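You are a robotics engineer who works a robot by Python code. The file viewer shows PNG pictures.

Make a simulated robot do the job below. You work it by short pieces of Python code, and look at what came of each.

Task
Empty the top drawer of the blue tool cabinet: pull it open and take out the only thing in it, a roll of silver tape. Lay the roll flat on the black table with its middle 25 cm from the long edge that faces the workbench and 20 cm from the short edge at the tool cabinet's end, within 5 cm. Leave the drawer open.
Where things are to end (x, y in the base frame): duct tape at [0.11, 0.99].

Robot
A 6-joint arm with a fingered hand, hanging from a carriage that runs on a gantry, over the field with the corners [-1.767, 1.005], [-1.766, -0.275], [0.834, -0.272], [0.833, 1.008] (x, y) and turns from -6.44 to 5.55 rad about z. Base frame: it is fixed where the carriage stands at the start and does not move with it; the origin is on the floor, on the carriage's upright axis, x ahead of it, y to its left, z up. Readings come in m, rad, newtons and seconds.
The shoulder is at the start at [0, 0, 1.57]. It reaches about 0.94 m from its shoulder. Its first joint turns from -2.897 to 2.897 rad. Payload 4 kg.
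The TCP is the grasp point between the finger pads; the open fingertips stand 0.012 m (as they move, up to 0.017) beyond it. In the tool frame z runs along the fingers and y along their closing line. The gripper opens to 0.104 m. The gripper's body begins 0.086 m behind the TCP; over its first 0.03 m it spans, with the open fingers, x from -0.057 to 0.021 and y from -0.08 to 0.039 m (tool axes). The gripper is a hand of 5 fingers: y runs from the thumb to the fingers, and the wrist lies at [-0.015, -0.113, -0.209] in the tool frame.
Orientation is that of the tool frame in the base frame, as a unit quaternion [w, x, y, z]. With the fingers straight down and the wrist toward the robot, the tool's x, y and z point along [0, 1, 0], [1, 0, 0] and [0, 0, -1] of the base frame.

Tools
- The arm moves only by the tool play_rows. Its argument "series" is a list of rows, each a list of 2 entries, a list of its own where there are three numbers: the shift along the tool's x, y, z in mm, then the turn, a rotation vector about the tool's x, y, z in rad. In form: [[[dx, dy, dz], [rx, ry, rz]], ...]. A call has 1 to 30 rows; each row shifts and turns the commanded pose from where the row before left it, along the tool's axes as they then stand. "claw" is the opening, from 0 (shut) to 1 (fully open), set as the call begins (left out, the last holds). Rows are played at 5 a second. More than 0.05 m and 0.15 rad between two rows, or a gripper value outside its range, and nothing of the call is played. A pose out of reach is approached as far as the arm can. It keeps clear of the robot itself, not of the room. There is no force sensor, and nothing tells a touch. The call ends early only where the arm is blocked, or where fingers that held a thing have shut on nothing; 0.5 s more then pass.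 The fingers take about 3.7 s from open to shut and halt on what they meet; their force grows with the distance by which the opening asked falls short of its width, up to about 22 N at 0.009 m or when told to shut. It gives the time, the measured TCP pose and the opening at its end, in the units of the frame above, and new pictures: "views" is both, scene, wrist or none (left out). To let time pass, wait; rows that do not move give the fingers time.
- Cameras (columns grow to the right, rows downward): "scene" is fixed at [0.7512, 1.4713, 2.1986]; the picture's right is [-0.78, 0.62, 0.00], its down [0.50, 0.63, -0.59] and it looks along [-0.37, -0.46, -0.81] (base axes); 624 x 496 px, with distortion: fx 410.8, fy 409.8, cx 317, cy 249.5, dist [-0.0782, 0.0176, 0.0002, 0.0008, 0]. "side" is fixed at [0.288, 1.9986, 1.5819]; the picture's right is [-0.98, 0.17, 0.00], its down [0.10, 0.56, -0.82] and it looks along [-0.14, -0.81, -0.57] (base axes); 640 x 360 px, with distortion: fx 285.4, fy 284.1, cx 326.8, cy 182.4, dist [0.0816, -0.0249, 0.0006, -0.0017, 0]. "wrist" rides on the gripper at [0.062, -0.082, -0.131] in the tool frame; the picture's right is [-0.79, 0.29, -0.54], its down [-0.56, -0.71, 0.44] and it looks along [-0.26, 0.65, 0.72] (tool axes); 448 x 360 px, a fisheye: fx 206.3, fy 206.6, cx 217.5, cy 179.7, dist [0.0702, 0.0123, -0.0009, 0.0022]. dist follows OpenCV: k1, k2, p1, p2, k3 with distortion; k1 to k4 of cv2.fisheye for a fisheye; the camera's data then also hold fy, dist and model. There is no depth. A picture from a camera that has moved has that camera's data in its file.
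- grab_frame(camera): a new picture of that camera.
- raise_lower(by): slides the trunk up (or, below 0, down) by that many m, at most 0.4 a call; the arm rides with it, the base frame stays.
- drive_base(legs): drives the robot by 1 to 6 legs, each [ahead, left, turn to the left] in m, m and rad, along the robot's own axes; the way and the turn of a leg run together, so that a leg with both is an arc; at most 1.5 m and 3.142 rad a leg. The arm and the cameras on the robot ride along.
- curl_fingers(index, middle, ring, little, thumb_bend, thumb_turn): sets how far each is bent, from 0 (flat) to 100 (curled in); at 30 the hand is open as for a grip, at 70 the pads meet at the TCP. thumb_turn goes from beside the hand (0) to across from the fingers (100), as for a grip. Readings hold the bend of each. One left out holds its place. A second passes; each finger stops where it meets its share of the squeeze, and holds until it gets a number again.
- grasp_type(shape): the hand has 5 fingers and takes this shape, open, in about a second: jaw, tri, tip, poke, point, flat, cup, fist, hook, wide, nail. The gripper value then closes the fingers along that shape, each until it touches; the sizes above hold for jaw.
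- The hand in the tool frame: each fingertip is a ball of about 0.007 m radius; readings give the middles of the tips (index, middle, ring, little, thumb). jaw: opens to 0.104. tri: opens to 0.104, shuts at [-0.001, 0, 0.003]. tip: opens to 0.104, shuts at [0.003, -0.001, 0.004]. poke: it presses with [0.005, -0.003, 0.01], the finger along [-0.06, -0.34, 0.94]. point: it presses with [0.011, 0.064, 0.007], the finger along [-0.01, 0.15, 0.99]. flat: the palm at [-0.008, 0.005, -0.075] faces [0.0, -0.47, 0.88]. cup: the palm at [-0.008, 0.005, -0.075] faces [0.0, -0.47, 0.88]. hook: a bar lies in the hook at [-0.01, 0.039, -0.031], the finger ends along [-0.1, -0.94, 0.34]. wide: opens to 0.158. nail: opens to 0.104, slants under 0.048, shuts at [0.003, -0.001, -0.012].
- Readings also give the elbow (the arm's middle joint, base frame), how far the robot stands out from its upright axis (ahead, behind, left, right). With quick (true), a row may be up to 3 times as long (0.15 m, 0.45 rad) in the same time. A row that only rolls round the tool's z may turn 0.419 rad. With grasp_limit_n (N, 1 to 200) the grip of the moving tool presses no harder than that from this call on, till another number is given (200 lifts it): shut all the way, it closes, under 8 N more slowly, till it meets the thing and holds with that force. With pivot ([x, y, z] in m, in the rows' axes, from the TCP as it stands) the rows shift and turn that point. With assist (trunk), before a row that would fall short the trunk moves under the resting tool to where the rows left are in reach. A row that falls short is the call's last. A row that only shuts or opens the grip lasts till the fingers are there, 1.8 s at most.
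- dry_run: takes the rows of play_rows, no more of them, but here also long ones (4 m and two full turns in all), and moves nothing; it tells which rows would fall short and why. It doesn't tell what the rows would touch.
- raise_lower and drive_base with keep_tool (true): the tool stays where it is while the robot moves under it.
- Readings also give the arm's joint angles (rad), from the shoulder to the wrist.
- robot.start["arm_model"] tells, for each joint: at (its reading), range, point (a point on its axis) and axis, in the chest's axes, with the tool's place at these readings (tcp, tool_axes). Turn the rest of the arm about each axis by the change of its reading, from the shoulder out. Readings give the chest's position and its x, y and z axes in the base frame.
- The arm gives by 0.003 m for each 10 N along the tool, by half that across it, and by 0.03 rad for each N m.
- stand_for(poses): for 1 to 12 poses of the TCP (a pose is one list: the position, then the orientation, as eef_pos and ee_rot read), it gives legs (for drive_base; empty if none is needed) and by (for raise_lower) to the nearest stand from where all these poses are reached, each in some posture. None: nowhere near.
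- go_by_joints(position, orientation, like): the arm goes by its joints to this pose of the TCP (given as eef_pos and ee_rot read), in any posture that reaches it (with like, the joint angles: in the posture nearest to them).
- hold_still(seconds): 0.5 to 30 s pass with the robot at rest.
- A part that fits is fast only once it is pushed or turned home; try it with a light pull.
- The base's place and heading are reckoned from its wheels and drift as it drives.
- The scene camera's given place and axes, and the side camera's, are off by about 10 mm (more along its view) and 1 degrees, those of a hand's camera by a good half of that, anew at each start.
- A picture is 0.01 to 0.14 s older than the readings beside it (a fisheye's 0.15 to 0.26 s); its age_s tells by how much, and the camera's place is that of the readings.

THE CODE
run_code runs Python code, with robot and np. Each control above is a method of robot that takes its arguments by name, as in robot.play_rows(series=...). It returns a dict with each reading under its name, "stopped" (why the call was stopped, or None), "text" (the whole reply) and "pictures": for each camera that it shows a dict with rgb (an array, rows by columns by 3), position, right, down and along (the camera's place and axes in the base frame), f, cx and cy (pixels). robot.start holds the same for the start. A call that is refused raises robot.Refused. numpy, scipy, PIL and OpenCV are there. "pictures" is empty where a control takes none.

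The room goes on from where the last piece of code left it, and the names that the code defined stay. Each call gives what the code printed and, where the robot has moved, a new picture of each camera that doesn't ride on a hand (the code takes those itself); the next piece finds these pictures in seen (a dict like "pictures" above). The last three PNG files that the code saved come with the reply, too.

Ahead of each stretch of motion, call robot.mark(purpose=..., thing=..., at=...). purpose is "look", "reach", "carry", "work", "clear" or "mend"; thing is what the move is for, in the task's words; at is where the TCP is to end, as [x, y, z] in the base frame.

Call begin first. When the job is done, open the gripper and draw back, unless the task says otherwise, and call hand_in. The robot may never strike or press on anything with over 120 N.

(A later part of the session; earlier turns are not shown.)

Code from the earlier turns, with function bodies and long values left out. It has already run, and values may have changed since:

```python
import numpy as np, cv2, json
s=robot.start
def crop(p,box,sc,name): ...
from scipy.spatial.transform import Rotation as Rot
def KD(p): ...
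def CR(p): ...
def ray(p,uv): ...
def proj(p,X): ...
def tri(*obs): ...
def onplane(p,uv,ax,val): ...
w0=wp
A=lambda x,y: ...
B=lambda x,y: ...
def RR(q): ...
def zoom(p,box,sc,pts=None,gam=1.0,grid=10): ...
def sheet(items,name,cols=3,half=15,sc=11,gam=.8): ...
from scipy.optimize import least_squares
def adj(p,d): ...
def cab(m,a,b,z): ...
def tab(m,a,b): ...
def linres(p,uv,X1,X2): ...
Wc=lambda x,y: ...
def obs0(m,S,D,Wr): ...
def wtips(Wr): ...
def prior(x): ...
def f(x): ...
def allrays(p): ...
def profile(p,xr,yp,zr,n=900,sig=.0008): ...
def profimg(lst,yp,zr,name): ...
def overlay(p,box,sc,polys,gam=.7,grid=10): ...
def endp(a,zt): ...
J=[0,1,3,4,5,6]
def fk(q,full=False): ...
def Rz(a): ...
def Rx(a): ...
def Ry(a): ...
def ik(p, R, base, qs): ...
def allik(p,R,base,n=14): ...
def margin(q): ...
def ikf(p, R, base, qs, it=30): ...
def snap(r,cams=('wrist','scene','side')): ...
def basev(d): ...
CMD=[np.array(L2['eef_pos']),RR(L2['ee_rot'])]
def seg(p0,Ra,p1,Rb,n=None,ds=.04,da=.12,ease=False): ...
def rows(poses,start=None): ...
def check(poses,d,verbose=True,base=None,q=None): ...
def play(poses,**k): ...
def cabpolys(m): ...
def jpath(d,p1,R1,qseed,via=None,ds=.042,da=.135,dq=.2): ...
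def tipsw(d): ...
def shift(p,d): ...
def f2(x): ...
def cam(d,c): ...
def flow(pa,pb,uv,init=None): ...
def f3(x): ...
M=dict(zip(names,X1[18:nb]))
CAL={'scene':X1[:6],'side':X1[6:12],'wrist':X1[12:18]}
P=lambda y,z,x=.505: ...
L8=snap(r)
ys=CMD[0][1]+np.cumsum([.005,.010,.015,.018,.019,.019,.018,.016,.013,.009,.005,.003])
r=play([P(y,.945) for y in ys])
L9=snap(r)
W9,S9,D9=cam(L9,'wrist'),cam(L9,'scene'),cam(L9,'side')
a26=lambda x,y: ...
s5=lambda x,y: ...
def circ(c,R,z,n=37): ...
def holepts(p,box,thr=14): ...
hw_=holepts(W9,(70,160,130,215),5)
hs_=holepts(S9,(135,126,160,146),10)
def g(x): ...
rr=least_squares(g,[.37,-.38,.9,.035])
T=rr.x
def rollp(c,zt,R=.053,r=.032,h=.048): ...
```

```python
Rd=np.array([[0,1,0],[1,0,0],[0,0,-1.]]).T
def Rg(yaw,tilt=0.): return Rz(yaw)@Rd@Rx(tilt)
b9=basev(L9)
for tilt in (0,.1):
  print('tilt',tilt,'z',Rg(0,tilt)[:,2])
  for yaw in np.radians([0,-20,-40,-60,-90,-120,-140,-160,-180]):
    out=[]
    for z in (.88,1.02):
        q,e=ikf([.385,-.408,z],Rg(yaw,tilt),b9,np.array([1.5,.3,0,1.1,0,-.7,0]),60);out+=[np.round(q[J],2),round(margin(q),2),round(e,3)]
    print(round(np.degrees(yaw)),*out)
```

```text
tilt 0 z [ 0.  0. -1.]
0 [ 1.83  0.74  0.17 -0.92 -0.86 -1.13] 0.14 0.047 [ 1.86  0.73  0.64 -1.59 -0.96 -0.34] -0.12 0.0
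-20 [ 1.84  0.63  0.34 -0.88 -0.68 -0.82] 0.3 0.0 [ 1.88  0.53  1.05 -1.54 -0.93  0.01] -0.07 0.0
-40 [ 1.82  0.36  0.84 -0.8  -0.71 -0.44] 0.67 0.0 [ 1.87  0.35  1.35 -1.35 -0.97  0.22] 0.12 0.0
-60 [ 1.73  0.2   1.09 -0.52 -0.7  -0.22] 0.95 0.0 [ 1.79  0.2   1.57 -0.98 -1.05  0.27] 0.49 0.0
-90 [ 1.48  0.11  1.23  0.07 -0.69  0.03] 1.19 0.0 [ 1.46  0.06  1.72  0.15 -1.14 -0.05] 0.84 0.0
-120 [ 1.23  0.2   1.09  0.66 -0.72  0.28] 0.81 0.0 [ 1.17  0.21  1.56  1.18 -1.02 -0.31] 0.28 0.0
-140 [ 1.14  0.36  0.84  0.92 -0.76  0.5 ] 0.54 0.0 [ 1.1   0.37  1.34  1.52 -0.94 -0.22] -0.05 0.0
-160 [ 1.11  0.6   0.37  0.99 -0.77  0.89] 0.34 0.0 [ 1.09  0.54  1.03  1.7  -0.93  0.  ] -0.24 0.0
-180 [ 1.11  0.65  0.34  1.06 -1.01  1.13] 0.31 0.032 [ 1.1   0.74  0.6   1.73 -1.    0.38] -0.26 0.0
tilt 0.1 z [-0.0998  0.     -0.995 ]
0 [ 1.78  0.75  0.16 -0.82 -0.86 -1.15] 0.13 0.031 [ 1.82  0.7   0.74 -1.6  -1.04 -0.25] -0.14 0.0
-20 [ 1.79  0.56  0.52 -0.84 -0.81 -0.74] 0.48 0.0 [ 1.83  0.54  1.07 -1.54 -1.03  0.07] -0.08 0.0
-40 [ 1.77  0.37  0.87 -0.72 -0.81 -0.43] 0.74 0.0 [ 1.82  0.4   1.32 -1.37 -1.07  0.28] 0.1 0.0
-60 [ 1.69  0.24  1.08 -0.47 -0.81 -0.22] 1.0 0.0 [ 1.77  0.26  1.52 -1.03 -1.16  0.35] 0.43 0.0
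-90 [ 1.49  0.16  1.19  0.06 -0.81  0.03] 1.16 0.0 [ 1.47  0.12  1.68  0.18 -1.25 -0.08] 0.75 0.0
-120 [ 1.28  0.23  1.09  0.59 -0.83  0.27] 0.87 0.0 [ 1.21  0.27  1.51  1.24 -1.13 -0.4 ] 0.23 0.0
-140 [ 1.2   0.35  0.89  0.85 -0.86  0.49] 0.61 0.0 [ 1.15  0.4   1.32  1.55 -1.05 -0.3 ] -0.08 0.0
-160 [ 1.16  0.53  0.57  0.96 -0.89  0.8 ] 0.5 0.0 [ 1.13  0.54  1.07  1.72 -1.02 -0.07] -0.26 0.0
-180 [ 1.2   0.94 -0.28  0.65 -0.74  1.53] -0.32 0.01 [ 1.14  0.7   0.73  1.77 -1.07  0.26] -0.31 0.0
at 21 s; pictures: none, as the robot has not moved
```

```python
HP=[(x,y,z,.009) for x in(.012,-.01,-.03,-.055) for y,z in((.033,-.012),(.055,-.018),(.066,-.035),(.045,-.05),(.03,-.06))]
HP+=[(.049,.048,-.042,.01),(.05,.02,-.05,.012),(.04,-.01,-.08,.018),(0,0,-.085,.025),(-.035,0,-.085,.025),(-.015,-.03,-.105,.04),(-.015,-.06,-.14,.04),(-.015,-.085,-.175,.045),(-.015,-.113,-.209,.045),(.062,-.082,-.131,.03)]
HP=np.array(HP)
BOX=[((.2,-.52,.84),(.83,-.23,.935)),((.22,-.24,.905),(.81,-.198,.93)),((.177,-.97,0),(.851,-.517,.971)),((-1.6,-.96,0),(.04,-.3,1.02))]
def boxd(P,b):
    lo,hi=np.array(b[0]),np.array(b[1]);d=np.maximum(lo-P,P-hi);return np.linalg.norm(np.maximum(d,0),axis=1)+np.minimum(d.max(1),0)
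def clear(p,R,ps=None):
    Pw=p+HP[:,:3]@R.T;rad=HP[:,3]
    if ps is not None: Pw=np.vstack([Pw,ps[2:4]]);rad=np.r_[rad,.055,.05]
    return min((boxd(Pw,b)-rad).min() for b in BOX)
unhook=[P(-.2285,.940),P(-.229,.932),P(-.2285,.924),P(-.225,.919),P(-.216,.918),P(-.203,.918),P(-.189,.918)]
qa=check(unhook,L9)
RG_=Rg(np.radians(-135),.0);Tc=np.array([.385,-.408,.902])
pre=np.array([.385,-.408,.985])+RG_[:,0]*.003
qb,e=ikf(pre,RG_,b9,np.array([1.1,.3,0,1.2,1.2,-.9,0]));print(qb,e,margin(qb))
def bez(c,t): 
    return (1-t)**3*qa+3*(1-t)**2*t*c[0]+3*(1-t)*t*t*c[1]+t**3*qb
c0=np.array([qa+(qb-qa)/3,qa+2*(qb-qa)/3])
def cost(x):
    c=c0.copy();c[:,J]+=x.reshape(2,6);r_=list(.02*x);pp=None
    for t in np.linspace(0,1,21):
        q=bez(c,t);a,R,ps=fk(q,True);a=a+b9[:3]
        need=min(.04,.012+.25*t)
        r_+=[20*max(0,need-clear(a,R,ps+b9[:3])),3*max(0,.1-margin(q))]
        if pp is not None: r_+=list(a-pp[0])+list(.2*cv2.Rodrigues(pp[1].T@R)[0].ravel())
        pp=(a,R)
    return r_
ro=least_squares(cost,np.zeros(12),max_nfev=40);c=c0.copy();c[:,J]+=ro.x.reshape(2,6)
def resample(fq,b,ds=.042,da=.135,dq=.2):
    ts=np.linspace(0,1,201);Q=[fq(t) for t in ts];Pp=[fk(q) for q in Q]
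    cc=np.r_[0,np.cumsum([max(np.linalg.norm(Pp[i+1][0]-Pp[i][0])/ds,Rot.from_matrix(Pp[i][1].T@Pp[i+1][1]).magnitude()/da,np.abs(Q[i+1]-Q[i]).max()/dq) for i in range(200)])]
    n=int(np.ceil(cc[-1]))+1;st=np.ones(n);st[0]=.5;st[-1]=.5;u=np.cumsum(st)/st.sum()
    return [(lambda a:(a[0]+b[:3],a[1]))(fk(fq(np.interp(cc[-1]*k,cc,ts)))) for k in u]
swing=resample(lambda t:bez(c,t),b9);swing[-1]=(pre,RG_)
print(len(unhook)+len(swing));check(swing,L9,q=qa);print([round(clear(*p),3) for p in unhook+swing])
print(robot.dry_run(series=rows((unhook+swing)[:30]))['text'])
```

```text
[ 0.505 -0.228  0.94 ] [ 0.2  -0.22  1.4   1.12 -0.52 -2.69] m 0.31 e 0.0000 elb [0.29 0.1  1.2 ] w [0.5  0.06 1.07]
[ 0.505 -0.229  0.932] [ 0.2  -0.22  1.36  1.1  -0.5  -2.66] m 0.34 e 0.0000 elb [0.3 0.1 1.2] w [0.5  0.06 1.06]
[ 0.505 -0.228  0.924] [ 0.21 -0.21  1.32  1.09 -0.49 -2.63] m 0.37 e 0.0000 elb [0.3  0.1  1.19] w [0.5  0.06 1.05]
[ 0.505 -0.225  0.919] [ 0.19 -0.2   1.3   1.09 -0.49 -2.61] m 0.37 e 0.0000 elb [0.3  0.1  1.19] w [0.5  0.06 1.05]
[ 0.505 -0.216  0.918] [ 0.13 -0.2   1.29  1.13 -0.5  -2.59] m 0.34 e 0.0000 elb [0.3  0.09 1.19] w [0.5  0.07 1.05]
[ 0.505 -0.203  0.918] [ 0.06 -0.21  1.29  1.18 -0.53 -2.56] m 0.28 e 0.0000 elb [0.3  0.09 1.2 ] w [0.5  0.08 1.05]
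[ 0.505 -0.189  0.918] [-0.03 -0.21  1.28  1.25 -0.57 -2.53] m 0.22 e 0.0000 elb [0.3  0.09 1.2 ] w [0.5  0.09 1.04]
[ 1.1168  0.3027  0.      1.3008  1.2811 -0.9351 -0.0522] 9.36327217484779e-06 0.18495420654769212
37
[ 0.51  -0.18   0.922] [-0.07 -0.22  1.32  1.27 -0.6  -2.48] m 0.20 e 0.0000 elb [0.29 0.09 1.2 ] w [0.5  0.1  1.05]
[ 0.515 -0.166  0.928] [-0.13 -0.25  1.4   1.3  -0.64 -2.38] m 0.17 e 0.0000 elb [0.29 0.08 1.2 ] w [0.49 0.11 1.06]
[ 0.516 -0.156  0.935] [-0.16 -0.26  1.47  1.32 -0.68 -2.29] m 0.14 e 0.0000 elb [0.28 0.08 1.2 ] w [0.49 0.11 1.08]
[ 0.516 -0.15   0.941] [-0.17 -0.28  1.54  1.34 -0.71 -2.2 ] m 0.13 e 0.0000 elb [0.27 0.08 1.2 ] w [0.49 0.11 1.09]
[ 0.514 -0.146  0.947] [-0.16 -0.3   1.6   1.35 -0.73 -2.12] m 0.11 e 0.0000 elb [0.27 0.08 1.2 ] w [0.49 0.11 1.1 ]
[ 0.512 -0.144  0.954] [-0.15 -0.31  1.66  1.36 -0.74 -2.04] m 0.11 e 0.0000 elb [0.26 0.08 1.2 ] w [0.49 0.11 1.11]
[ 0.508 -0.145  0.96 ] [-0.12 -0.32  1.71  1.36 -0.76 -1.96] m 0.10 e 0.0000 elb [0.26 0.08 1.2 ] w [0.49 0.11 1.12]
[ 0.505 -0.147  0.966] [-0.08 -0.33  1.76  1.37 -0.77 -1.88] m 0.10 e 0.0000 elb [0.26 0.08 1.2 ] w [0.49 0.1  1.13]
[ 0.501 -0.15   0.972] [-0.04 -0.33  1.8   1.37 -0.77 -1.81] m 0.10 e 0.0000 elb [0.25 0.09 1.2 ] w [0.5  0.09 1.14]
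[ 0.497 -0.155  0.978] [ 0.01 -0.33  1.84  1.36 -0.78 -1.73] m 0.10 e 0.0000 elb [0.25 0.09 1.2 ] w [0.5  0.09 1.15]
[ 0.492 -0.16   0.984] [ 0.06 -0.33  1.87  1.36 -0.78 -1.66] m 0.10 e 0.0000 elb [0.25 0.09 1.2 ] w [0.5  0.08 1.16]
[ 0.487 -0.167  0.989] [ 0.11 -0.33  1.9   1.36 -0.78 -1.58] m 0.11 e 0.0000 elb [0.25 0.1  1.2 ] w [0.5  0.07 1.17]
[ 0.482 -0.174  0.994] [ 0.17 -0.33  1.93  1.35 -0.78 -1.51] m 0.11 e 0.0000 elb [0.26 0.1  1.2 ] w [0.5  0.06 1.17]
[ 0.477 -0.182  0.999] [ 0.23 -0.32  1.94  1.35 -0.79 -1.43] m 0.12 e 0.0000 elb [0.26 0.11 1.2 ] w [0.5  0.05 1.18]
[ 0.471 -0.191  1.003] [ 0.29 -0.31  1.96  1.34 -0.79 -1.36] m 0.13 e 0.0000 elb [0.27 0.11 1.2 ] w [0.5  0.04 1.18]
[ 0.465 -0.201  1.006] [ 0.36 -0.3   1.97  1.33 -0.79 -1.28] m 0.13 e 0.0000 elb [0.27 0.11 1.2 ] w [0.5  0.03 1.19]
[ 0.458 -0.211  1.009] [ 0.42 -0.28  1.97  1.32 -0.79 -1.2 ] m 0.14 e 0.0000 elb [0.28 0.12 1.2 ] w [0.51 0.01 1.19]
[ 0.451 -0.222  1.012] [ 0.49 -0.26  1.97  1.32 -0.79 -1.12] m 0.15 e 0.0000 elb [0.29 0.12 1.2 ] w [0.51 0.   1.19]
[ 0.444 -0.234  1.013] [ 0.55 -0.24  1.96  1.31 -0.79 -1.04] m 0.16 e 0.0000 elb [0.3  0.12 1.2 ] w [ 0.51 -0.01  1.2 ]
[ 0.437 -0.247  1.014] [ 0.62 -0.21  1.94  1.3  -0.8  -0.96] m 0.16 e 0.0000 elb [0.31 0.11 1.2 ] w [ 0.51 -0.03  1.2 ]
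[ 0.43  -0.261  1.014] [ 0.68 -0.18  1.92  1.3  -0.8  -0.88] m 0.17 e 0.0000 elb [0.32 0.11 1.19] w [ 0.51 -0.05  1.2 ]
[ 0.423 -0.275  1.013] [ 0.75 -0.15  1.89  1.29 -0.81 -0.79] m 0.18 e 0.0000 elb [0.33 0.1  1.19] w [ 0.51 -0.07  1.2 ]
[ 0.415 -0.291  1.011] [ 0.81 -0.11  1.85  1.28 -0.81 -0.71] m 0.18 e 0.0000 elb [0.34 0.09 1.19] w [ 0.51 -0.09  1.2 ]
[ 0.408 -0.307  1.008] [ 0.87 -0.06  1.79  1.28 -0.82 -0.61] m 0.19 e 0.0000 elb [0.35 0.08 1.19] w [ 0.51 -0.11  1.2 ]
[ 0.401 -0.325  1.004] [ 0.93 -0.01  1.73  1.28 -0.84 -0.52] m 0.19 e 0.0000 elb [0.36 0.06 1.19] w [ 0.51 -0.14  1.19]
[ 0.395 -0.343  1.   ] [ 0.98  0.04  1.66  1.27 -0.85 -0.42] m 0.19 e 0.0000 elb [0.37 0.04 1.2 ] w [ 0.51 -0.16  1.19]
[ 0.39  -0.362  0.995] [ 1.03  0.11  1.58  1.27 -0.87 -0.32] m 0.19 e 0.0000 elb [0.38 0.02 1.2 ] w [ 0.51 -0.19  1.19]
[ 0.387 -0.382  0.991] [ 1.07  0.18  1.48  1.27 -0.89 -0.22] m 0.19 e 0.0000 elb [ 0.39 -0.    1.21] w [ 0.51 -0.22  1.19]
[ 0.386 -0.401  0.987] [ 1.1   0.26  1.36  1.28 -0.92 -0.11] m 0.19 e 0.0000 elb [ 0.4  -0.03  1.22] w [ 0.51 -0.25  1.19]
[ 0.387 -0.41   0.985] [ 1.12  0.3   1.3   1.28 -0.94 -0.05] m 0.18 e 0.0000 elb [ 0.41 -0.04  1.22] w [ 0.51 -0.27  1.19]
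[np.float64(-0.011), np.float64(-0.003), np.float64(0.005), np.float64(0.008), np.float64(0.011), np.float64(0.012), np.float64(0.02), np.float64(0.023), np.float64(0.032), np.float64(0.039), np.float64(0.041), np.float64(0.042), np.float64(0.043), np.float64(0.041), np.float64(0.042), np.float64(0.042), np.float64(0.043), np.float64(0.043), np.float64(0.04), np.float64(0.041), np.float64(0.047), np.float64(0.054), np.float64(0.057), np.float64(0.063), np.float64(0.068), np.float64(0.072), np.float64(0.075), np.float64(0.077), np.float64(0.078), np.float64(0.077), np.float64(0.076), np.float64(0.073), np.float64(0.069), np.float64(0.065), np.float64(0.06), np.float64(0.055), np.float64(0.053)]
every row is in reach
fingertips at the last pose, as now bent (base frame): [[0.428, -0.323, 1.026], [0.409, -0.325, 1.027], [0.392, -0.319, 1.038], [0.37, -0.342, 1.053], [0.475, -0.334, 1.038]]
at 21 s; pictures: scene, side
```

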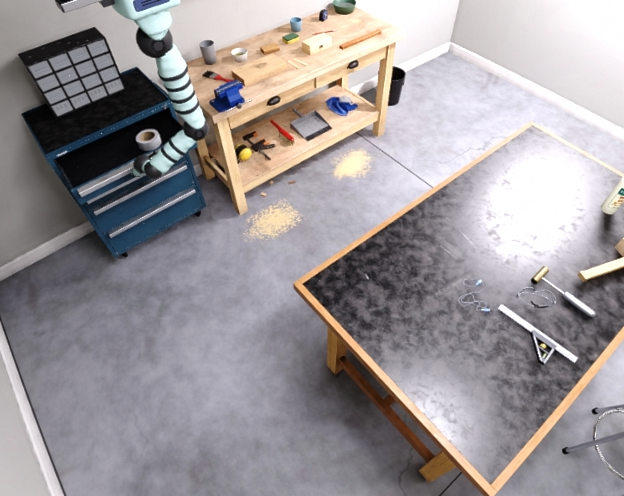

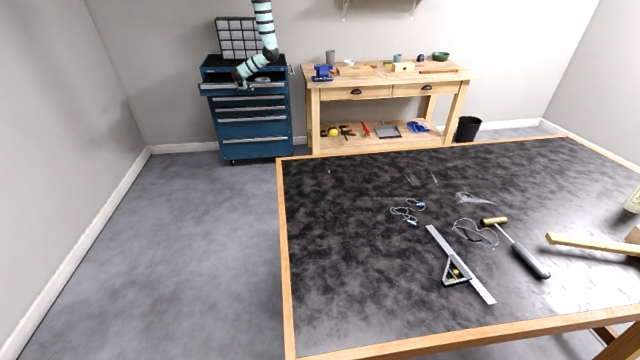

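```python
robot.mark(purpose='clear',thing='top drawer of the blue tool cabinet',at=[float(v) for v in swing[1][0]])
r=play(unhook+swing[:2])
if r['stopped'] is None and np.linalg.norm(np.array(r['eef_pos'])-CMD[0])<.005:
    robot.mark(purpose='reach',thing='roll of silver tape',at=[0.387,-0.41,0.88])
    r=play(swing[2:])
    if r['stopped'] is None:
        r=robot.grasp_type(shape='wide');print(r['text'])
L10=snap(r);print(tipsw(L10))
overlay(cam(L10,'wrist'),(0,0,448,360),2.6,cabpolys(M)[:1]+rollp(Tc,Tc[2],.059,.038),grid=50).save('a.png')
zoom(L10['pics']['scene'],(20,70,220,230),5,grid=20,gam=.7).save('b.png')
```

```text
time_s: 22.8
eef_pos: [0.5129, -0.1644, 0.9296]
ee_rot: [0.034, 0.089, 0.721, -0.687]
finger_gap: 0.035
shape: fingers
bend: [60.0, 52.0, 58.0, 28.0, 78.0, 13.0]
fingertips: [[0.0098, 0.033, -0.0163], [-0.0095, 0.037, -0.0102], [-0.0291, 0.0312, -0.0168], [-0.0557, 0.0557, -0.0195], [0.0485, 0.0477, -0.0425]]
joint angles: [-0.129, -0.244, 0.0, 1.4, 1.304, -0.646, -2.386]
elbow: [0.2852, 0.0837, 1.197]
joints allow a turn about the tool's z of: [1.222, -0.175]
trunk travel left (down, up): [-0.52, 0.078]
robot x, y, heading: [0.3415, 0.0892, 0.003]
stands out: [0.304, 0.125, 0.094, 0.254]
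chest position: [0.3406, 0.0895, 1.57]
chest axes: [[1.0, 0.0, 0.0001], [0.0, 1.0, 0.0], [-0.0001, 0.0, 1.0]]
stopped None err [-0.0018  0.0013  0.0011] [-0.0009  0.0041 -0.0052]
time_s: 28.9
eef_pos: [0.3869, -0.4091, 0.9851]
ee_rot: [-0.002, 0.924, -0.383, 0.002]
finger_gap: 0.035
shape: fingers
bend: [60.0, 52.0, 58.0, 28.0, 78.0, 13.0]
fingertips: [[0.0098, 0.033, -0.0163], [-0.0095, 0.037, -0.0102], [-0.0291, 0.0312, -0.0168], [-0.0557, 0.0557, -0.0195], [0.0485, 0.0477, -0.0425]]
joint angles: [1.119, 0.305, 0.0, 1.3, 1.286, -0.939, -0.059]
elbow: [0.4074, -0.0442, 1.226]
joints allow a turn about the tool's z of: [0.175, -2.443]
trunk travel left (down, up): [-0.52, 0.078]
robot x, y, heading: [0.3415, 0.0893, 0.003]
stands out: [0.304, 0.095, 0.095, 0.582]
chest position: [0.3405, 0.0895, 1.57]
chest axes: [[1.0, 0.0, -0.0001], [0.0, 1.0, 0.0], [0.0001, 0.0, 1.0]]
stopped None err [-0.0002  0.001   0.0001] [ 0.0022 -0.0052 -0.0005]
time_s: 29.8
eef_pos: [0.387, -0.4088, 0.9849]
ee_rot: [-0.002, 0.924, -0.382, 0.0]
finger_gap: 0.1519
shape: wide
bend: [13.0, 17.0, 15.0, 0.0, 0.0, 93.0]
fingertips: [[0.014, 0.0822, -0.0156], [-0.0107, 0.0811, -0.0145], [-0.0328, 0.0807, -0.0179], [-0.0595, 0.0741, -0.035], [0.0046, -0.0811, -0.0125]]
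joint angles: [1.119, 0.305, 0.0, 1.302, 1.286, -0.939, -0.059]
elbow: [0.4074, -0.0442, 1.226]
trunk travel left (down, up): [-0.52, 0.078]
robot x, y, heading: [0.3415, 0.0892, 0.003]
stands out: [0.304, 0.095, 0.095, 0.579]
chest position: [0.3405, 0.0895, 1.57]
chest axes: [[1.0, 0.0, 0.0], [0.0, 1.0, 0.0], [0.0, 0.0, 1.0]]
[[ 0.3388 -0.4769  1.0002]
 [ 0.3221 -0.4587  0.9991]
 [ 0.3068 -0.4428  1.0026]
 [ 0.2925 -0.4194  1.0197]
 [ 0.4475 -0.3547  0.9977]]
at 30 s; pictures: scene, side, a.png, b.png
```

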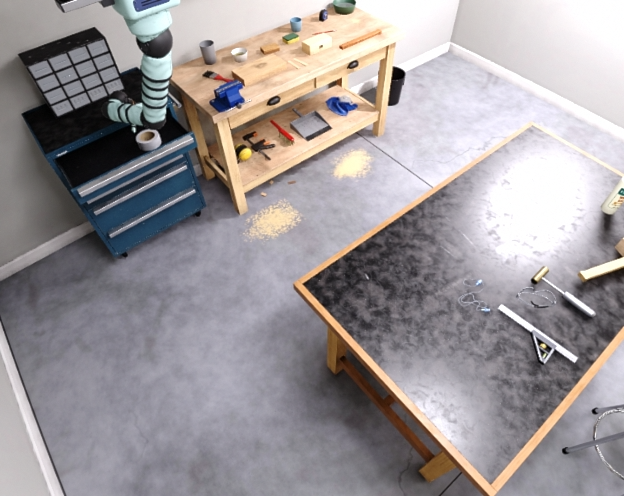

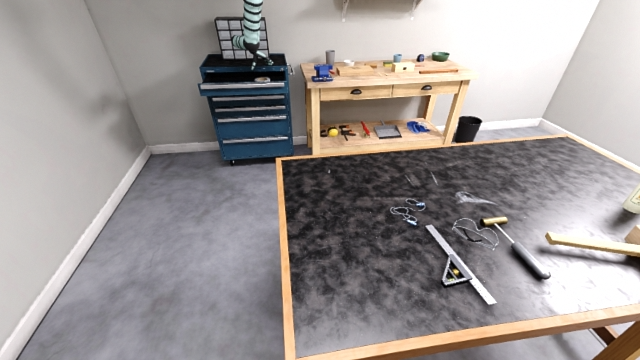

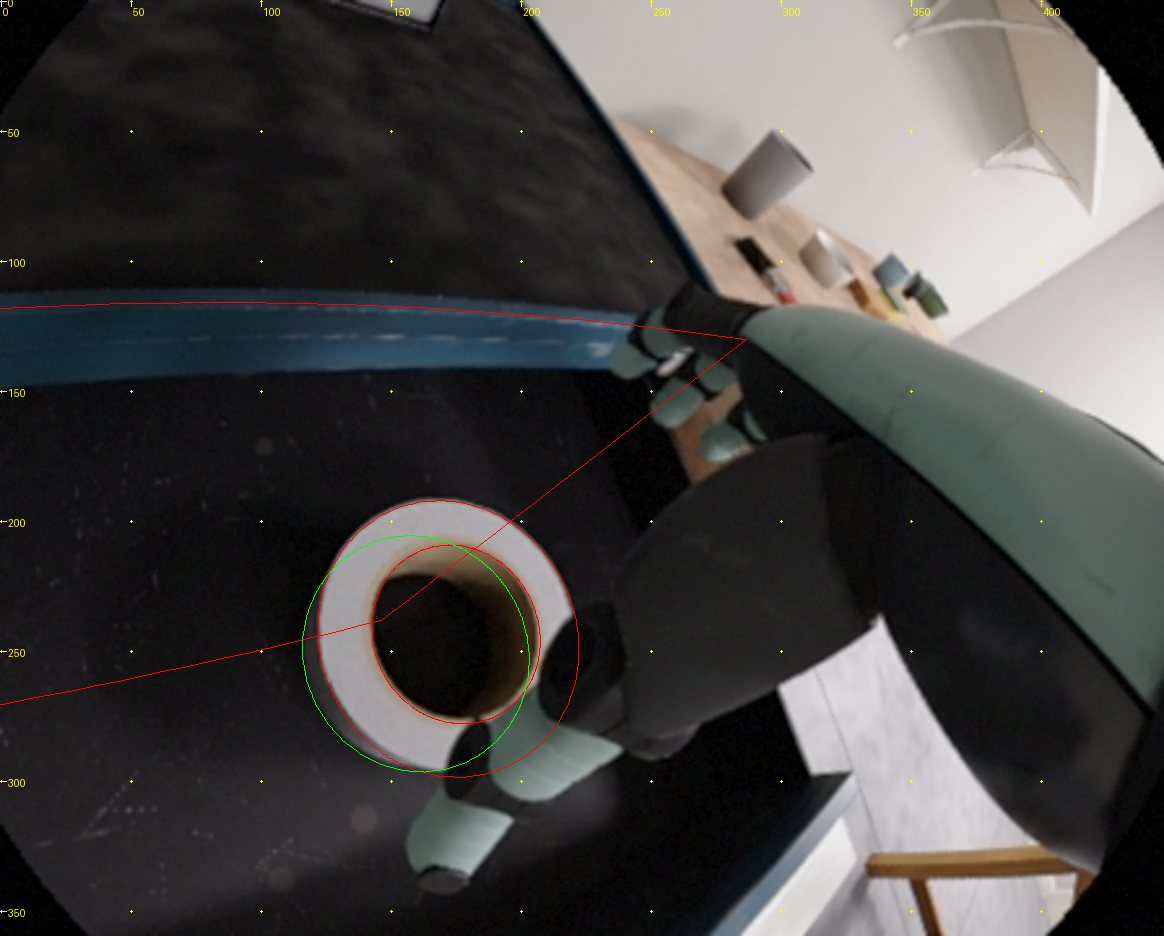

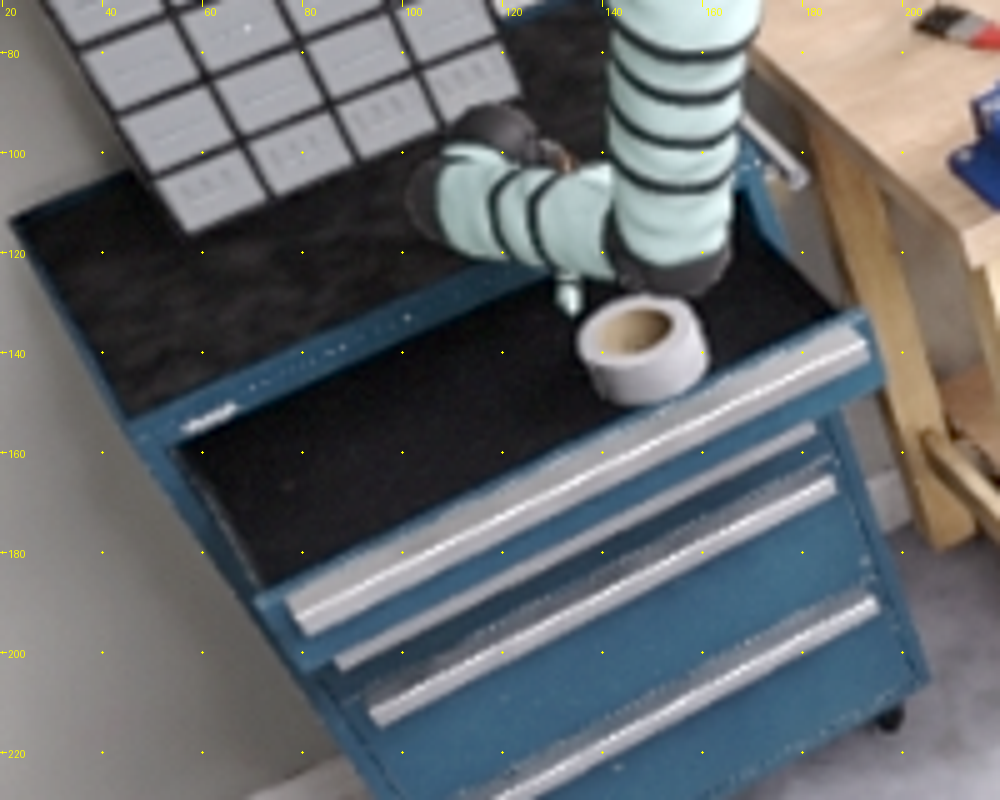

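```python
def toolray(d,p,uv,x):
    o,dd=ray(p,uv);R=RR(d['ee_rot']);o=R.T@(o-d['eef_pos']);dd=R.T@dd;return o+dd*(x-o[0])/dd[0]
Wz=adj(w0,CAL['wrist']);W10=cam(L10,'wrist')
for x in (.008,.014,.02):
    print(x,'jaw thumb IP',toolray(s,Wz,(195,288),x),'MCP',toolray(s,Wz,(230,259),x+.006))
    print('   wide thumb IP',toolray(L10,W10,a26(470,757),x+.004),'MCP',toolray(L10,W10,a26(575,660),x+.008))
print('jaw index DIP',toolray(s,Wz,(227.5,157),.019),'PIP',toolray(s,Wz,(243,148),.021))
print('wide index DIP',toolray(L10,W10,a26(638,332),.022),'PIP',toolray(L10,W10,a26(675,303),.023))
hw_=holepts(W10,(135,200,215,285),8)
pts=np.array([onplane(W10,a26(*uv),2,.902) for uv in [(320,630),(345,548),(440,498),(520,528),(572,612),(350,722),(420,768)]])
rr=least_squares(lambda x:np.linalg.norm(pts[:,:2]-x[:2],axis=1)-x[2],[.385,-.41,.06]);print(rr.x,rr.fun)
zoom(W10,(140,90,340,350),4,gam=.5).save('a.png')
```

```text
0.008 jaw thumb IP [ 0.008  -0.0543 -0.0163] MCP [ 0.014  -0.0443 -0.0525]
   wide thumb IP [ 0.012  -0.059  -0.0127] MCP [ 0.016  -0.0436 -0.0509]
0.014 jaw thumb IP [ 0.014  -0.0569 -0.0292] MCP [ 0.02   -0.0486 -0.0622]
   wide thumb IP [ 0.018  -0.0613 -0.0279] MCP [ 0.022  -0.0485 -0.0619]
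0.02 jaw thumb IP [ 0.02   -0.0595 -0.042 ] MCP [ 0.026  -0.0529 -0.0719]
   wide thumb IP [ 0.024  -0.0637 -0.043 ] MCP [ 0.028  -0.0533 -0.0729]
jaw index DIP [ 0.019   0.0481 -0.0155] PIP [ 0.021   0.0339 -0.0431]
wide index DIP [ 0.022   0.0601 -0.041 ] PIP [ 0.023   0.0515 -0.0608]
[ 0.385  -0.4092  0.0584] [-0.0006 -0.0006  0.0007  0.0004 -0.0006  0.0007  0.0001]
at 30 s; pictures: a.png
```

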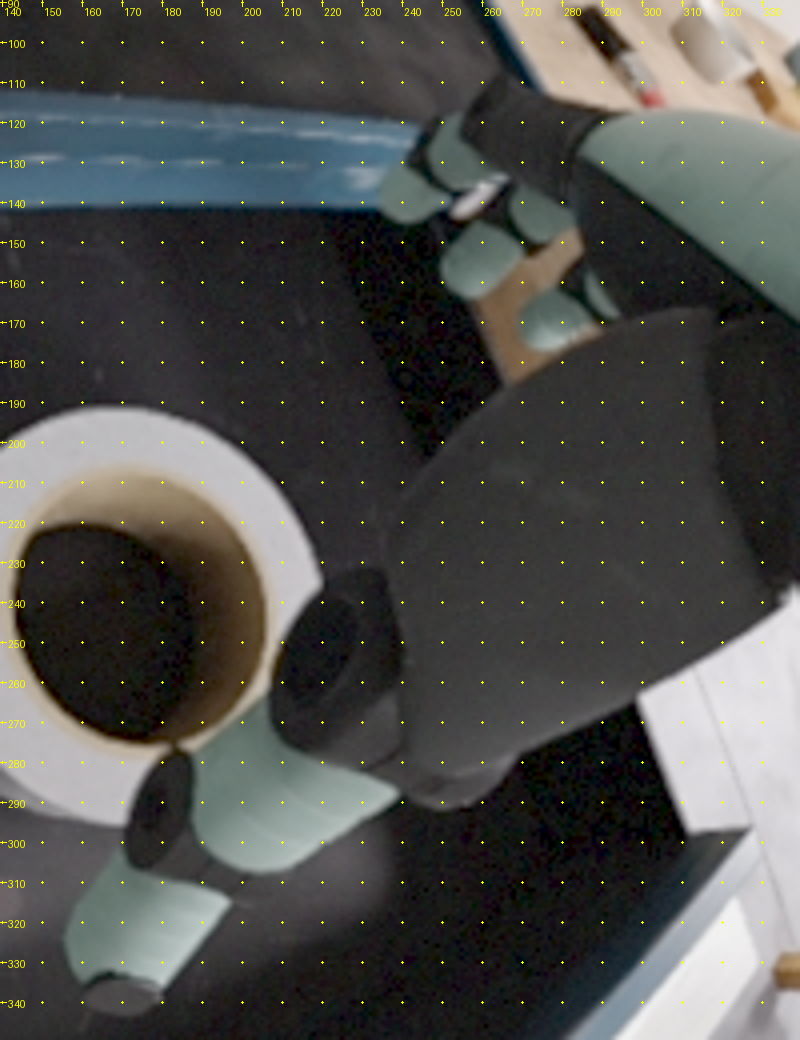

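```python
Tc=np.array([.385,-.4092,.902])
RG2=Rg(np.radians(-145),.08);yh=Rg(np.radians(-145))[:,1];xh=RG2[:,0]
gp=Tc+yh*.0487+xh*.002;gp[2]=.881
p0_,R0_=CMD[0].copy(),CMD[1].copy();rv=Rot.from_matrix(R0_.T@RG2).as_rotvec()
sm=lambda t:3*np.clip(t,0,1)**2-2*np.clip(t,0,1)**3
desc=[]
for k in range(1,15):
    t=k/14;a=sm(t/.65);p=p0_+(gp-p0_)*a;p[2]=p0_[2]+(gp[2]-p0_[2])*sm(t**1.25)
    desc.append((p,R0_@Rot.from_rotvec(rv*a).as_matrix()))
qg=check(desc,L10);print(robot.dry_run(series=rows(desc))['text'])
```

```text
[ 0.386 -0.411  0.985] [ 1.12  0.31  1.29  1.28 -0.94 -0.05] m 0.19 e 0.0000 elb [ 0.41 -0.05  1.22] w [ 0.51 -0.27  1.19]
[ 0.382 -0.414  0.983] [ 1.13  0.32  1.27  1.27 -0.94 -0.03] m 0.20 e 0.0000 elb [ 0.41 -0.05  1.22] w [ 0.51 -0.27  1.19]
[ 0.377 -0.417  0.979] [ 1.15  0.33  1.24  1.25 -0.95 -0.  ] m 0.21 e 0.0000 elb [ 0.4  -0.05  1.23] w [ 0.5  -0.28  1.19]
[ 0.37  -0.422  0.973] [ 1.17  0.35  1.2   1.22 -0.95  0.04] m 0.24 e 0.0000 elb [ 0.4  -0.06  1.23] w [ 0.5  -0.29  1.19]
[ 0.364 -0.427  0.966] [ 1.2   0.37  1.15  1.18 -0.95  0.09] m 0.28 e 0.0000 elb [ 0.4  -0.07  1.23] w [ 0.49 -0.3   1.18]
[ 0.357 -0.431  0.956] [ 1.22  0.38  1.09  1.13 -0.95  0.16] m 0.33 e 0.0000 elb [ 0.4  -0.08  1.24] w [ 0.48 -0.3   1.17]
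[ 0.352 -0.435  0.945] [ 1.24  0.4   1.03  1.08 -0.94  0.23] m 0.39 e 0.0000 elb [ 0.4  -0.08  1.24] w [ 0.48 -0.31  1.17]
[ 0.348 -0.438  0.933] [ 1.26  0.41  0.97  1.02 -0.92  0.3 ] m 0.45 e 0.0000 elb [ 0.4  -0.09  1.24] w [ 0.47 -0.31  1.16]
[ 0.346 -0.439  0.921] [ 1.27  0.42  0.91  0.96 -0.9   0.36] m 0.50 e 0.0000 elb [ 0.4  -0.09  1.24] w [ 0.47 -0.31  1.15]
[ 0.346 -0.439  0.909] [ 1.27  0.43  0.86  0.92 -0.87  0.42] m 0.55 e 0.0000 elb [ 0.4  -0.09  1.24] w [ 0.46 -0.31  1.14]
[ 0.346 -0.439  0.898] [ 1.28  0.44  0.81  0.87 -0.84  0.47] m 0.59 e 0.0000 elb [ 0.4  -0.1   1.25] w [ 0.46 -0.31  1.13]
[ 0.346 -0.439  0.889] [ 1.28  0.45  0.76  0.84 -0.82  0.51] m 0.63 e 0.0000 elb [ 0.4  -0.1   1.25] w [ 0.46 -0.31  1.13]
[ 0.346 -0.439  0.883] [ 1.29  0.46  0.72  0.81 -0.8   0.54] m 0.65 e 0.0000 elb [ 0.4  -0.1   1.25] w [ 0.46 -0.31  1.12]
[ 0.346 -0.439  0.881] [ 1.29  0.46  0.7   0.8  -0.79  0.55] m 0.66 e 0.0000 elb [ 0.4  -0.1   1.25] w [ 0.46 -0.31  1.12]
every row is in reach
fingertips at the last pose, as now bent (base frame): [[0.283, -0.498, 0.891], [0.269, -0.478, 0.889], [0.257, -0.457, 0.892], [0.247, -0.434, 0.911], [0.413, -0.392, 0.9]]
at 30 s; pictures: scene, side
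```

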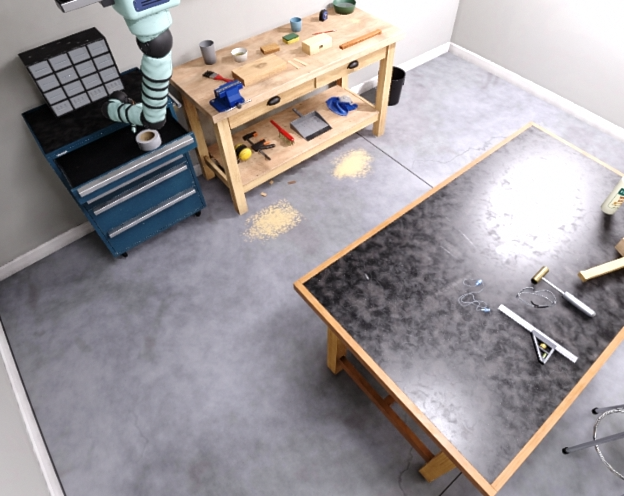

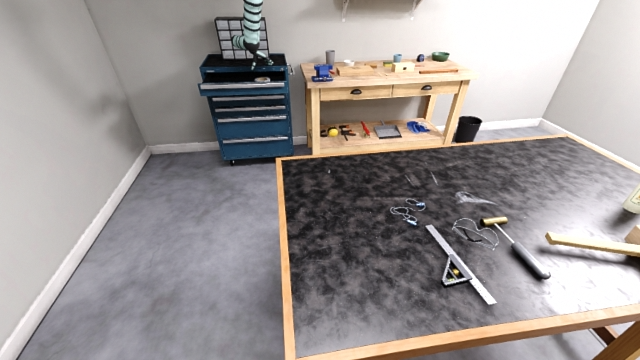

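```python
robot.mark(purpose='reach',thing='roll of silver tape',at=[float(v) for v in gp])
r=play(desc,claw=0.33)
L11=snap(r);print(tipsw(L11),np.linalg.norm(tipsw(L11)[:,:2]-Tc[:2],axis=1))
overlay(cam(L11,'wrist'),(80,60,380,360),3.6,rollp(Tc,Tc[2],.0585,.038),grid=50,gam=.6).save('a.png')
zoom(L11['pics']['scene'],(90,80,200,180),9,grid=20,gam=.7).save('b.png')
```

```text
time_s: 33.1
eef_pos: [0.3457, -0.439, 0.8809]
ee_rot: [-0.034, 0.886, -0.462, 0.017]
finger_gap: 0.052
shape: wide
bend: [50.0, 50.0, 50.0, 50.0, 50.0, 100.0]
fingertips: [[0.0093, 0.0327, 0.0047], [-0.0098, 0.0329, 0.004], [-0.0289, 0.0343, -0.0003], [-0.0493, 0.0343, -0.0121], [0.0, -0.0348, 0.0035]]
joint angles: [1.286, 0.461, 0.0, 0.709, 0.81, -0.787, 0.552]
elbow: [0.3961, -0.1019, 1.2473]
joints allow a turn about the tool's z of: [0.175, -1.745]
trunk travel left (down, up): [-0.52, 0.078]
robot x, y, heading: [0.3415, 0.0892, 0.003]
stands out: [0.304, 0.094, 0.094, 0.576]
chest position: [0.3405, 0.0895, 1.57]
chest axes: [[1.0, 0.0, 0.0], [0.0, 1.0, 0.0], [0.0, 0.0, 1.0]]
stopped None err [-0.0006 -0.0002 -0.0001] [-0.0012  0.004  -0.0013]
[[ 0.3246 -0.4651  0.8737]
 [ 0.3134 -0.4496  0.8744]
 [ 0.3011 -0.4349  0.8786]
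 [ 0.2887 -0.4187  0.8904]
 [ 0.3744 -0.419   0.8801]] [0.0823 0.0822 0.0878 0.0968 0.0144]
at 33 s; pictures: scene, side, a.png, b.png
```

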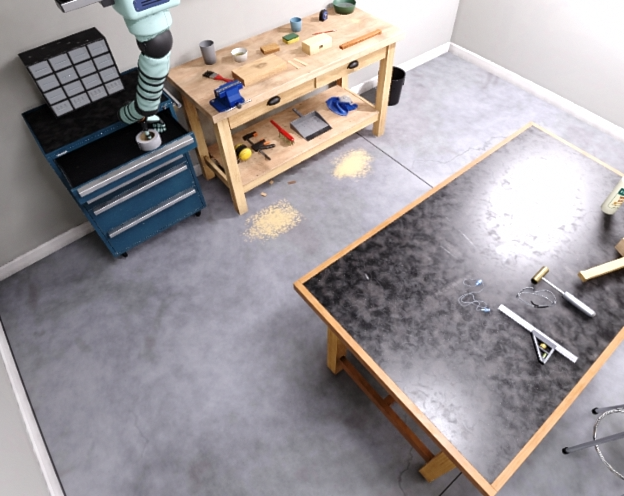

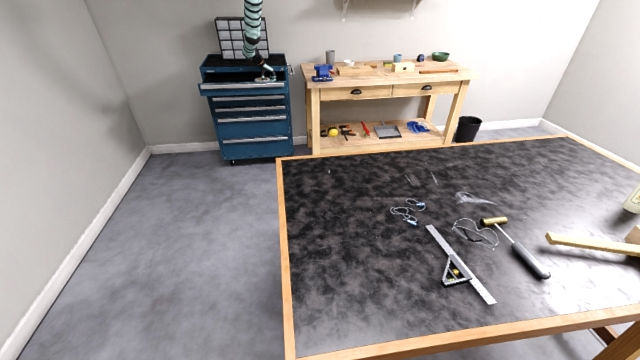

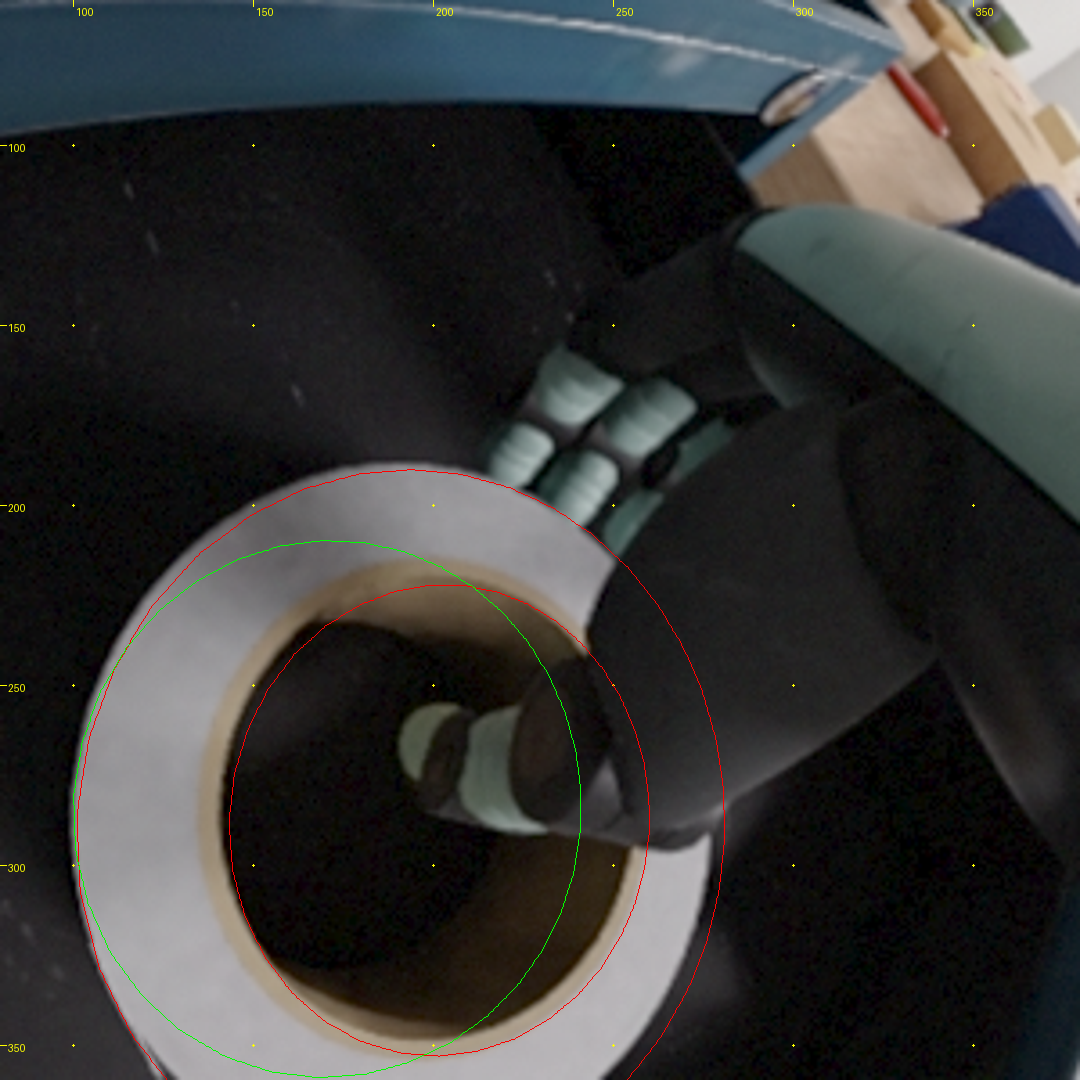

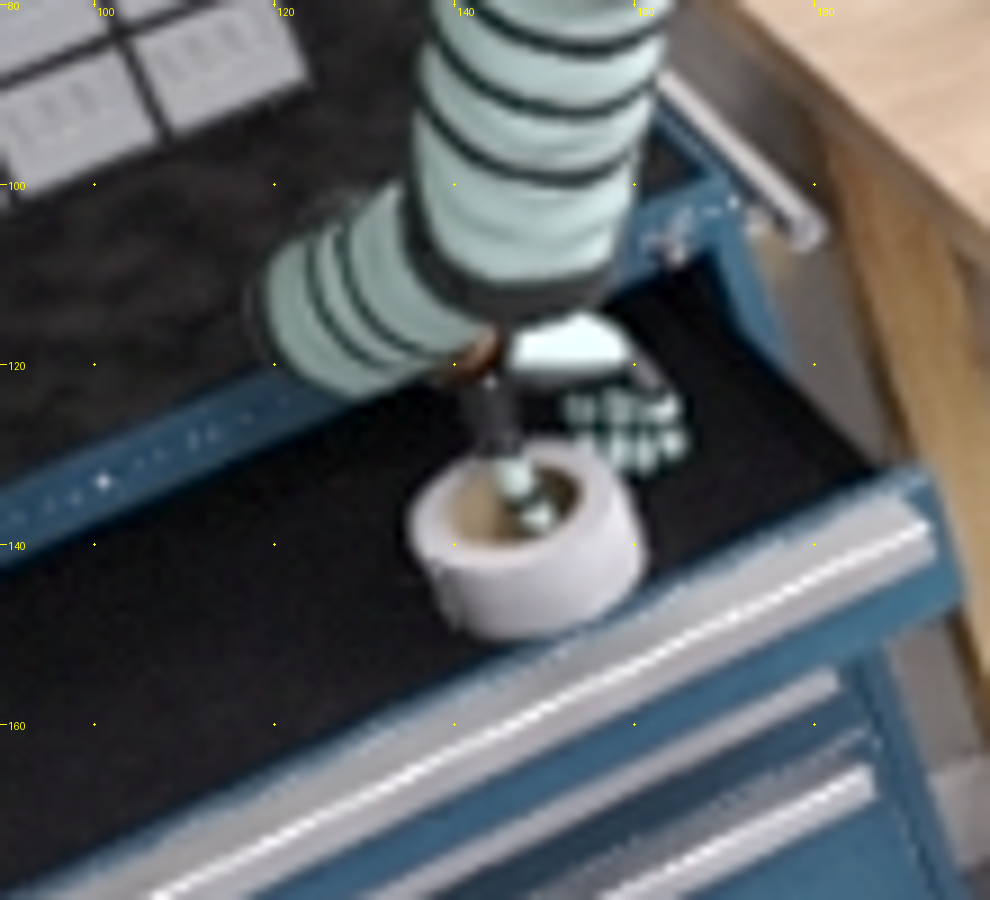

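```python
robot.mark(purpose='reach',thing='roll of silver tape',at=[float(v) for v in gp])
r=play([(gp,RG2)],claw=0)
L12=snap(r);print(tipsw(L12),np.linalg.norm(tipsw(L12)[:,:2]-Tc[:2],axis=1))
S12,D12=cam(L12,'scene'),cam(L12,'side')
print('mark',onplane(S12,(367,276),2,.851),onplane(D12,(329,171),2,.851),'cord',onplane(S12,(460,298),2,.851))
goal=np.array([.116,.992,.851])
overlay(S12,(285,220,505,400),5,[(circ(goal,.0585,.851),'red')],grid=20).save('b.png')
overlay(cam(L12,'wrist'),(80,60,380,360),3.6,rollp(Tc,Tc[2],.0585,.038),grid=50,gam=.6).save('a.png')
RG3=Rg(np.radians(-118),.08);top=np.array([.35,-.425,1.035]);rv=Rot.from_matrix(RG2.T@RG3).as_rotvec()
lift=[]
for k in range(1,13):
    t=k/12;a=sm((t-.3)/.7);p=gp+(top-gp)*a;p[2]=gp[2]+(top[2]-gp[2])*sm(t**1.2);lift.append((p,RG2@Rot.from_rotvec(rv*a).as_matrix()))
check(lift,L12);print(robot.dry_run(series=rows(lift))['text'])
```

```text
time_s: 35.6
eef_pos: [0.3456, -0.4387, 0.8807]
ee_rot: [-0.032, 0.886, -0.462, 0.018]
finger_gap: 0.0094
shape: wide
bend: [66.0, 67.0, 70.0, 70.0, 64.0, 100.0]
fingertips: [[0.0069, 0.013, 0.0039], [-0.0098, 0.0114, 0.004], [-0.0262, 0.0066, -0.0002], [-0.0448, 0.0063, -0.0116], [0.001, -0.015, 0.0035]]
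joint angles: [1.285, 0.461, 0.0, 0.709, 0.81, -0.787, 0.552]
elbow: [0.3961, -0.1019, 1.2473]
joints allow a turn about the tool's z of: [0.175, -1.745]
trunk travel left (down, up): [-0.52, 0.078]
robot x, y, heading: [0.3415, 0.0892, 0.003]
stands out: [0.304, 0.094, 0.094, 0.571]
chest position: [0.3405, 0.0895, 1.57]
chest axes: [[1.0, 0.0, -0.0001], [0.0, 1.0, 0.0], [0.0001, 0.0, 1.0]]
stopped None err [-0.0007  0.0001 -0.0003] [-0.0057  0.0041 -0.0015]
[[ 0.3392 -0.4516  0.8759]
 [ 0.3309 -0.437   0.8759]
 [ 0.3252 -0.421   0.8804]
 [ 0.3141 -0.406   0.8917]
 [ 0.3587 -0.4308  0.8783]] [0.0625 0.0608 0.061  0.071  0.0341]
mark [0.0794 0.9047 0.851 ] [0.0799 0.9057 0.851 ] cord [-0.1231  1.2014  0.851 ]
[ 0.346 -0.439  0.882] [ 1.29  0.46  0.71  0.81 -0.79  0.55] m 0.66 e 0.0000 elb [ 0.4  -0.1   1.25] w [ 0.46 -0.31  1.12]
[ 0.346 -0.439  0.887] [ 1.28  0.46  0.74  0.83 -0.81  0.53] m 0.64 e 0.0000 elb [ 0.4  -0.1   1.25] w [ 0.46 -0.31  1.12]
[ 0.346 -0.439  0.895] [ 1.28  0.44  0.79  0.86 -0.83  0.49] m 0.61 e 0.0000 elb [ 0.4  -0.1   1.25] w [ 0.46 -0.31  1.13]
[ 0.346 -0.439  0.908] [ 1.27  0.43  0.86  0.91 -0.87  0.42] m 0.56 e 0.0000 elb [ 0.4  -0.09  1.24] w [ 0.46 -0.31  1.14]
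[ 0.347 -0.438  0.924] [ 1.27  0.4   0.96  0.96 -0.91  0.32] m 0.51 e 0.0000 elb [ 0.39 -0.08  1.24] w [ 0.46 -0.31  1.15]
[ 0.347 -0.436  0.943] [ 1.27  0.37  1.08  1.   -0.95  0.19] m 0.46 e 0.0000 elb [ 0.39 -0.07  1.23] w [ 0.46 -0.3   1.17]
[ 0.348 -0.434  0.963] [ 1.27  0.34  1.2   1.04 -0.99  0.05] m 0.42 e 0.0000 elb [ 0.39 -0.06  1.23] w [ 0.46 -0.3   1.18]
[ 0.348 -0.431  0.984] [ 1.28  0.31  1.31  1.07 -1.03 -0.09] m 0.39 e 0.0000 elb [ 0.38 -0.06  1.22] w [ 0.45 -0.29  1.2 ]
[ 0.349 -0.429  1.003] [ 1.29  0.29  1.41  1.1  -1.08 -0.22] m 0.37 e 0.0000 elb [ 0.38 -0.05  1.22] w [ 0.45 -0.29  1.22]
[ 0.349 -0.427  1.019] [ 1.3   0.28  1.48  1.12 -1.12 -0.33] m 0.35 e 0.0000 elb [ 0.38 -0.05  1.22] w [ 0.45 -0.29  1.23]
[ 0.35  -0.426  1.031] [ 1.3   0.28  1.53  1.14 -1.14 -0.41] m 0.33 e 0.0000 elb [ 0.38 -0.05  1.22] w [ 0.44 -0.28  1.24]
[ 0.35  -0.425  1.035] [ 1.3   0.28  1.55  1.15 -1.16 -0.44] m 0.32 e 0.0000 elb [ 0.38 -0.05  1.22] w [ 0.44 -0.28  1.24]
every row is in reach
fingertips at the last pose, as now bent (base frame): [[0.349, -0.438, 1.029], [0.335, -0.428, 1.03], [0.322, -0.417, 1.034], [0.305, -0.409, 1.046], [0.356, -0.41, 1.033]]
at 36 s; pictures: scene, side, b.png, a.png
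```

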